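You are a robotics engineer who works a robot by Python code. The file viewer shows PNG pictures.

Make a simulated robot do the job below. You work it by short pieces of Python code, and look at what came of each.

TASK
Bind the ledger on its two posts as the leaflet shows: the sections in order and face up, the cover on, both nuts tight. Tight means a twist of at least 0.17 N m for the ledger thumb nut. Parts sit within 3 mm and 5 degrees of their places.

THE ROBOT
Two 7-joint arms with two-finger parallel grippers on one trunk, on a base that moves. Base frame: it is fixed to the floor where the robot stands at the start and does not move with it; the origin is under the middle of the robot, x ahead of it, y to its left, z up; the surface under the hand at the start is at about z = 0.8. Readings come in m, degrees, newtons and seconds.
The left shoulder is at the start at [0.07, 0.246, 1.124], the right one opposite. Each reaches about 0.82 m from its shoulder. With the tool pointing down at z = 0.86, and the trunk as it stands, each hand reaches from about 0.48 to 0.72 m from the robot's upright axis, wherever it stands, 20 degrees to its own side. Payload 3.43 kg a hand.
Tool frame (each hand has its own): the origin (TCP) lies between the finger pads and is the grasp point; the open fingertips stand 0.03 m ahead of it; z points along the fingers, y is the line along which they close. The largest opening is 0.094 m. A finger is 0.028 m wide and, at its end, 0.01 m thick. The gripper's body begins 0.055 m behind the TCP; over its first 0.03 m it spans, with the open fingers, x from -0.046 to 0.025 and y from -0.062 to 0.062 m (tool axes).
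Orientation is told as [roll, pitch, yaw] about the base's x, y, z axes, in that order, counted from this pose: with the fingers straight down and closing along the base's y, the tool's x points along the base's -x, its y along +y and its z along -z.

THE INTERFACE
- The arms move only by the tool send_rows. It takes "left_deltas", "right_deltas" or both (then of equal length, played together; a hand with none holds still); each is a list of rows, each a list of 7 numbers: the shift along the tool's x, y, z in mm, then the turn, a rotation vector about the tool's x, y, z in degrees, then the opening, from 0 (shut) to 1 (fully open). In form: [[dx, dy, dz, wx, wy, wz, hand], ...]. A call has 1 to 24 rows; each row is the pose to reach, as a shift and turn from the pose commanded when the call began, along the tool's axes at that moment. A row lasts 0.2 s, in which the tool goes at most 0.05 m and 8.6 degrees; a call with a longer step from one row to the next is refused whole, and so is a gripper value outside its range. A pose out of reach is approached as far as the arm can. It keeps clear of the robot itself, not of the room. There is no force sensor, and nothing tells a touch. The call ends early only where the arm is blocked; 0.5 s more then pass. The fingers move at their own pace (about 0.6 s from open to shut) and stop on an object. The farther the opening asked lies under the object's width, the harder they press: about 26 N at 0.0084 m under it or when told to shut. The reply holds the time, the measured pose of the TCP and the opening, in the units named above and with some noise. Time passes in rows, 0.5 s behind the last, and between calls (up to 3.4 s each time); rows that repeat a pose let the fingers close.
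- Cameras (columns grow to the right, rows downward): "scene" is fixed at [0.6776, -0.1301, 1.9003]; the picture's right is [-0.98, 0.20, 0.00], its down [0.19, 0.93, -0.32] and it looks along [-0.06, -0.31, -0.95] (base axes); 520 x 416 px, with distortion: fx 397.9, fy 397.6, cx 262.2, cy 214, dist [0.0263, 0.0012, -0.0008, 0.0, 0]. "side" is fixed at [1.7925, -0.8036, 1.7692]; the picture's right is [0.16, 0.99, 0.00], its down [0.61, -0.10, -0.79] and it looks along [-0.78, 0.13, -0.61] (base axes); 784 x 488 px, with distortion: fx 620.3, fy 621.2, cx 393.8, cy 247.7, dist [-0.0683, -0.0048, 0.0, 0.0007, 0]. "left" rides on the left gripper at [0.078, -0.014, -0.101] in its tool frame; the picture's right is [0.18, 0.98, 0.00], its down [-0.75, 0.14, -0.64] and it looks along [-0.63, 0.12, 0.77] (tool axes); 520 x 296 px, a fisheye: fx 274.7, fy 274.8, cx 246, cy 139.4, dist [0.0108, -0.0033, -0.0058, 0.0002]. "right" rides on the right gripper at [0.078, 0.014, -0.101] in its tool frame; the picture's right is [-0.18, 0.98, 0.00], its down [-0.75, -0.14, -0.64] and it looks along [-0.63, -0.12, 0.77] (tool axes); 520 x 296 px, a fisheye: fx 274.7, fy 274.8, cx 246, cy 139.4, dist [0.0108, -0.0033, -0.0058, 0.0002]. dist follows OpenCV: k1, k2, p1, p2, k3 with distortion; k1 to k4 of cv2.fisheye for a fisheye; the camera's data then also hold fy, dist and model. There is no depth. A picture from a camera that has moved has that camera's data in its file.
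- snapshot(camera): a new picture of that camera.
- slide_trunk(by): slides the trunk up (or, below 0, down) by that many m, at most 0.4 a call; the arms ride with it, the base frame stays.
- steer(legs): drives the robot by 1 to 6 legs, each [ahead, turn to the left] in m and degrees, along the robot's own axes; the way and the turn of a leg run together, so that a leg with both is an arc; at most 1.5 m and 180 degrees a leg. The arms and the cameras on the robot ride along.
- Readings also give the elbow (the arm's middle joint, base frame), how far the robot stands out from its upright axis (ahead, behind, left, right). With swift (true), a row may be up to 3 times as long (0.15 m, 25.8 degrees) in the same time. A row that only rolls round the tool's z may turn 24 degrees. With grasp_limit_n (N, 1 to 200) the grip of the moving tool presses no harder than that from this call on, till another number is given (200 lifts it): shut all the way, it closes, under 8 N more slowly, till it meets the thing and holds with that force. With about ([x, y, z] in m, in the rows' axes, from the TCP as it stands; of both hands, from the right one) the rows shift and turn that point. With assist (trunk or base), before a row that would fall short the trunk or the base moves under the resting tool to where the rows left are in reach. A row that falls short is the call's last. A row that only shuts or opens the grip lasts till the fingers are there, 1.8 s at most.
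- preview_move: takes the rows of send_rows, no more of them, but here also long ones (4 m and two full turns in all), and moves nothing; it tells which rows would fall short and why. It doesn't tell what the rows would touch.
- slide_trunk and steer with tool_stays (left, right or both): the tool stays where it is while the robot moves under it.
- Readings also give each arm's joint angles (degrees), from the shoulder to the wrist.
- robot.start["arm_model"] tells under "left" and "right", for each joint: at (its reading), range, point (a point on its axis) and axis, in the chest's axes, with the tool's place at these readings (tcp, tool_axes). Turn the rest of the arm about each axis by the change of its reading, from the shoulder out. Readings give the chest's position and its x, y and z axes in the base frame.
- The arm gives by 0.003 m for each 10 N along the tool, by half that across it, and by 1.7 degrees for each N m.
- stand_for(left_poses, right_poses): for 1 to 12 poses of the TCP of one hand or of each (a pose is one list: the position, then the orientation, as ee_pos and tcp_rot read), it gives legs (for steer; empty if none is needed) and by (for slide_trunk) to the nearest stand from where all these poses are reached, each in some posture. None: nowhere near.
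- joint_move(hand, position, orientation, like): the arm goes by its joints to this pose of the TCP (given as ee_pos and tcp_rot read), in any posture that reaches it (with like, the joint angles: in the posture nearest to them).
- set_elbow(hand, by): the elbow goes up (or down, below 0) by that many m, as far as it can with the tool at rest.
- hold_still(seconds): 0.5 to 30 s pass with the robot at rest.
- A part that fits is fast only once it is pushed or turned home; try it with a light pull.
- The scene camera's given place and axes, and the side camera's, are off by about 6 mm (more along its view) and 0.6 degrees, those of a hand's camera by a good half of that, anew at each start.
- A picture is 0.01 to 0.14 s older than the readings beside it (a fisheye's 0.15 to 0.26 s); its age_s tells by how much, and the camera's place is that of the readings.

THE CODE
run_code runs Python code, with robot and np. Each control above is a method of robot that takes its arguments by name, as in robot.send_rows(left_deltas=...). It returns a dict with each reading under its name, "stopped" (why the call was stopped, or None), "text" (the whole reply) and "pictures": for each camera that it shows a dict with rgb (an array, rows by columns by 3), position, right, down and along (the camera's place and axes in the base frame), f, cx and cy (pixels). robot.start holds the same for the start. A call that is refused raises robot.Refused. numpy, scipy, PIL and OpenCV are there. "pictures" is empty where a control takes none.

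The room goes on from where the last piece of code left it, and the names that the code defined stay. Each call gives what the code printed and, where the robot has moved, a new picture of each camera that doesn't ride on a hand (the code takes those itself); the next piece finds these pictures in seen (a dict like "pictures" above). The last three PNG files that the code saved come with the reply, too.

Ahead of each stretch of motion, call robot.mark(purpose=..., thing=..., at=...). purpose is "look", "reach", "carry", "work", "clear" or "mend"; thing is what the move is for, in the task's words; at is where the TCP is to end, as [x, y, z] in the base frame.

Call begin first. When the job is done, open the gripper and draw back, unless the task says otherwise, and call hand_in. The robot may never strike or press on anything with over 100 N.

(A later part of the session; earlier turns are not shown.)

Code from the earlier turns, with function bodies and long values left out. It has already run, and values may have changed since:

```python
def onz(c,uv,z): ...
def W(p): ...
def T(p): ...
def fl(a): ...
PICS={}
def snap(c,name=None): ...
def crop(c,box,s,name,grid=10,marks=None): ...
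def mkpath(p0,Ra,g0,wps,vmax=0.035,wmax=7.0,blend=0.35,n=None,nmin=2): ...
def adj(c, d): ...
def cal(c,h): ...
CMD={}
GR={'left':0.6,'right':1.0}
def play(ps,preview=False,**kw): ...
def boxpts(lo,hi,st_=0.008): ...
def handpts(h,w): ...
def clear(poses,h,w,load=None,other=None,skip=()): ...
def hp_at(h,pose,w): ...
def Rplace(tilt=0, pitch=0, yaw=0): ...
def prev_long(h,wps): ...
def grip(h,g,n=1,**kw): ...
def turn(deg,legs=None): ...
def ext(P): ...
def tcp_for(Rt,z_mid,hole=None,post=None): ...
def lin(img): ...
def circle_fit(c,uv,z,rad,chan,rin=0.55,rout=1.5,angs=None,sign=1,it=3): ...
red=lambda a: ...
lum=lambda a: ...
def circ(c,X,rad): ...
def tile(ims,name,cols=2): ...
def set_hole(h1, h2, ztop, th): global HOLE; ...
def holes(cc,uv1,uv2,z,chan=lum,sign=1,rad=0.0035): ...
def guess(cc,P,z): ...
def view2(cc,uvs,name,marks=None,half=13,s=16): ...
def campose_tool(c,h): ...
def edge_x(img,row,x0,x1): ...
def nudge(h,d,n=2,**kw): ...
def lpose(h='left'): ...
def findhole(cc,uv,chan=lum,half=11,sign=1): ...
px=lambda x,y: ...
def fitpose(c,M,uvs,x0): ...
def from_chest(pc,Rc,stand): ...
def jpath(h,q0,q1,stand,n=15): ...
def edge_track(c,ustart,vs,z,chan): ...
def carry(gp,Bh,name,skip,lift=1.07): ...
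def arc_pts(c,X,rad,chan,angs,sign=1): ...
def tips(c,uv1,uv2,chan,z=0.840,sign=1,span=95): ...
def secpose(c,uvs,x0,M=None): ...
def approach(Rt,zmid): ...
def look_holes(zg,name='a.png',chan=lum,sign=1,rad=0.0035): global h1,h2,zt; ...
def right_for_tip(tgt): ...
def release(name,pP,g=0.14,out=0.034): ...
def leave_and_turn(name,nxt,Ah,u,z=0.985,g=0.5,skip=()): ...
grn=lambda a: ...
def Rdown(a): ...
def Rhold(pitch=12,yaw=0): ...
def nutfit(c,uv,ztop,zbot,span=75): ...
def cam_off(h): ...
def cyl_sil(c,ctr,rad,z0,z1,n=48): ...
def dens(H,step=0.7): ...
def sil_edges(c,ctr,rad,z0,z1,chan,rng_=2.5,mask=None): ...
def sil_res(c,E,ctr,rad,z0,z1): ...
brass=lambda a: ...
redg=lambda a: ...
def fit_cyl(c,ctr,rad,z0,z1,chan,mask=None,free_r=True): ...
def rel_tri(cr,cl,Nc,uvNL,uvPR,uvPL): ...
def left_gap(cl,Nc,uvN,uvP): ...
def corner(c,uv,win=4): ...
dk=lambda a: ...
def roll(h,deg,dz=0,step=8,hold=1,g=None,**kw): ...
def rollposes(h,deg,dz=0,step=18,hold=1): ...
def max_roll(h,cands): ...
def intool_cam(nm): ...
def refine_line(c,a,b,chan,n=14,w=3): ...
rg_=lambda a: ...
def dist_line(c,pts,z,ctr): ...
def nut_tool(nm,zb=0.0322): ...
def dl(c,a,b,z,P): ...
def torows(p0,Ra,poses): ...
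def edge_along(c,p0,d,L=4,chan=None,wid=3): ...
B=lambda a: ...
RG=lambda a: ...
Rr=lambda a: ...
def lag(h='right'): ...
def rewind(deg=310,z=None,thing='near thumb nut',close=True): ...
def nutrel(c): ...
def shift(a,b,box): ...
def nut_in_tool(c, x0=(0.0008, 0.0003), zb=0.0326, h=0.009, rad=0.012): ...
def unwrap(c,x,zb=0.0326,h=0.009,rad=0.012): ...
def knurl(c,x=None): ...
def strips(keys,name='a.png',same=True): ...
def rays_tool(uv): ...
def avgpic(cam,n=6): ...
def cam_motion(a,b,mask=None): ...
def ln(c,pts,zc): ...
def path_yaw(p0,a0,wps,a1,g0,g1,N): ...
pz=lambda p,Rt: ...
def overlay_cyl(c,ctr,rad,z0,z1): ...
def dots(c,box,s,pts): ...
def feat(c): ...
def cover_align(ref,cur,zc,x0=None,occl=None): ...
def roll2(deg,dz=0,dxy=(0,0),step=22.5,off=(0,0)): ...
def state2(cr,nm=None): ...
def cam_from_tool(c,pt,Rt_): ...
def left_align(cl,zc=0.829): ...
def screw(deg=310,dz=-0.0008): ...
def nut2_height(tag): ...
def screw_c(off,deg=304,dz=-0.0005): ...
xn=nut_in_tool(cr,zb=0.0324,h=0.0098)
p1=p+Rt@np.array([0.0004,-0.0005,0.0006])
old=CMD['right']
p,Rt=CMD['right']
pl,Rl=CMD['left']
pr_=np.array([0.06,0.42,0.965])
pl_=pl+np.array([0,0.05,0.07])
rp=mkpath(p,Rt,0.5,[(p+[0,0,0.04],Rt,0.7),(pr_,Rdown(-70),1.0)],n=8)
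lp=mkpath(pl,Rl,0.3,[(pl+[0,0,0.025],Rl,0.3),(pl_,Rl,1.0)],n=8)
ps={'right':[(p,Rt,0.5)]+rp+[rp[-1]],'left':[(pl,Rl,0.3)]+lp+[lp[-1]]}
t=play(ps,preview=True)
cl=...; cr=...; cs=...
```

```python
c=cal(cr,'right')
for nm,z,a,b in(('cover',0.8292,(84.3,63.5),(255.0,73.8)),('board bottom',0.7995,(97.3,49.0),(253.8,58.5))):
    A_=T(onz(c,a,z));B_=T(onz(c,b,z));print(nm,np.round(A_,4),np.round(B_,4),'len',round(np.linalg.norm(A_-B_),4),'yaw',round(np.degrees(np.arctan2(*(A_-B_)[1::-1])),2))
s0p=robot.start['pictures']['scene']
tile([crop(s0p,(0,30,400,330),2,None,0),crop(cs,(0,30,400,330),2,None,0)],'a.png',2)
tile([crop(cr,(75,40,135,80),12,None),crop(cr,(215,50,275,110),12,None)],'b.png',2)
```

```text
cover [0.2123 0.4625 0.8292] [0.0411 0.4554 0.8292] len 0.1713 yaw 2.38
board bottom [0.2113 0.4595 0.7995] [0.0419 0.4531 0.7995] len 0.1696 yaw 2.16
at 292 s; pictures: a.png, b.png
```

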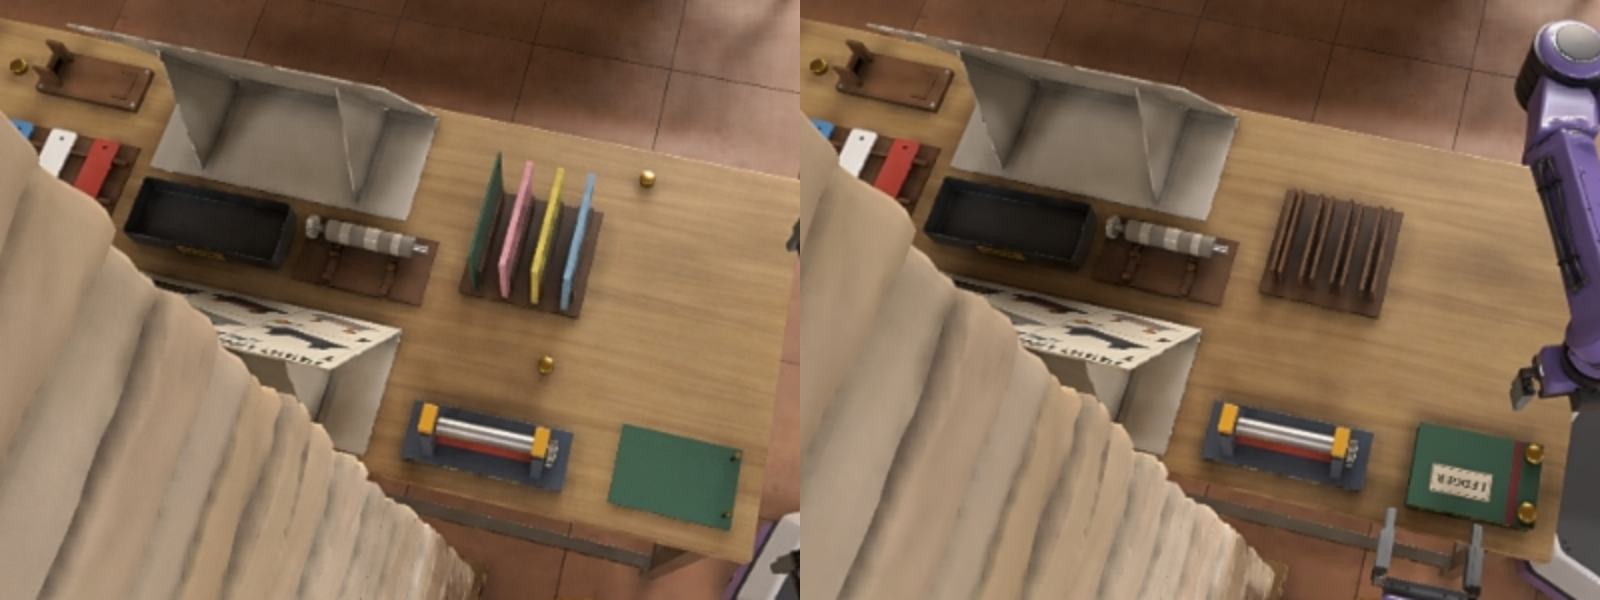

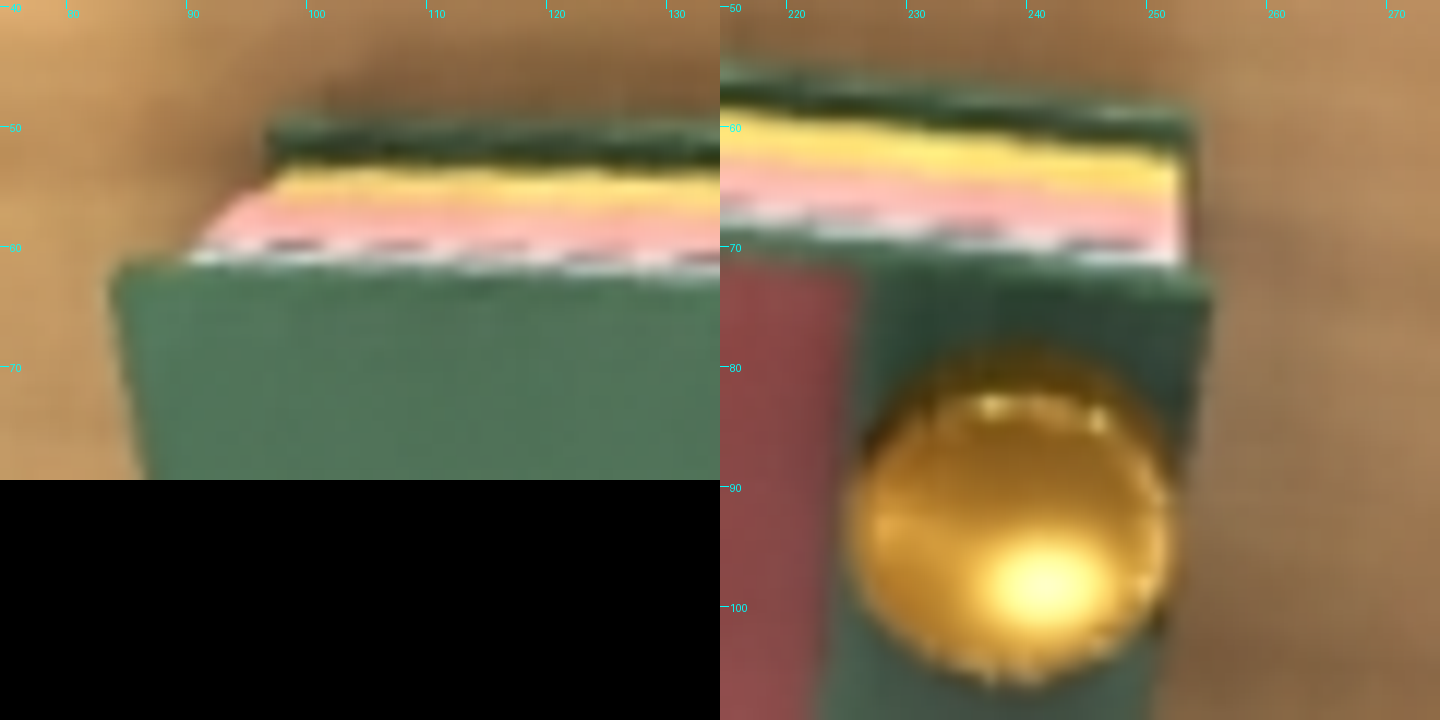

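```python
cL_=cal(cl,'left');cR_=cal(cr,'right')
tile([crop(cl,(180,135,230,185),14,None),crop(cl,(195,60,245,110),14,None)],'a.png',2)
# cover and board have the same outline: solve the cover's height from equal length, then the offsets
B1=T(onz(cR_,(96.8,49.2),0.7995));B2=T(onz(cR_,(254.0,58.3),0.7995))
for z in(0.829,0.830,0.831,0.832):
    C1=T(onz(cR_,(83.7,63.3),z));C2=T(onz(cR_,(255.3,74.0),z))
    Cl=T(onz(cL_,(191.8,148.3),z));Bl=T(onz(cL_,(191.0,170.0),0.7995))
    print(z,'len diff',round((np.linalg.norm((C1-C2)[:2])-np.linalg.norm((B1-B2)[:2]))*1000,1),'right cam',np.round((C1-B1)[:2]*1000,1),np.round((C2-B2)[:2]*1000,1),'left cam',np.round((Cl-Bl)[:2]*1000,1))
```

```text
0.829 len diff 2.1 right cam [1.2 2.7] [-0.9  2.8] left cam [ 0.8 -3.5]
0.83 len diff 1.3 right cam [0.5 2.1] [-0.8  2.3] left cam [ 0.7 -2.8]
0.831 len diff 0.6 right cam [-0.1  1.6] [-0.7  1.8] left cam [ 0.6 -2. ]
0.832 len diff -0.2 right cam [-0.7  1.1] [-0.5  1.3] left cam [ 0.4 -1.3]
at 292 s; pictures: a.png
```

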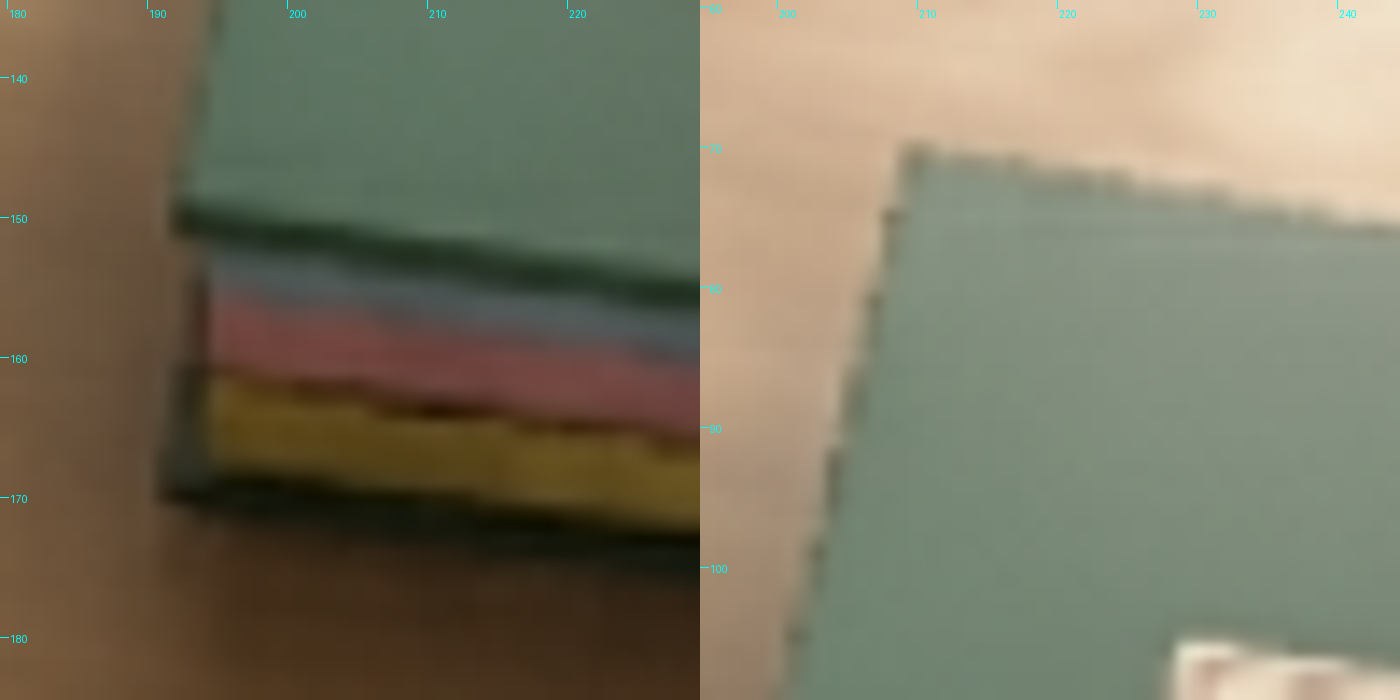

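Request:
hand_in()

```text
Handed in.
```

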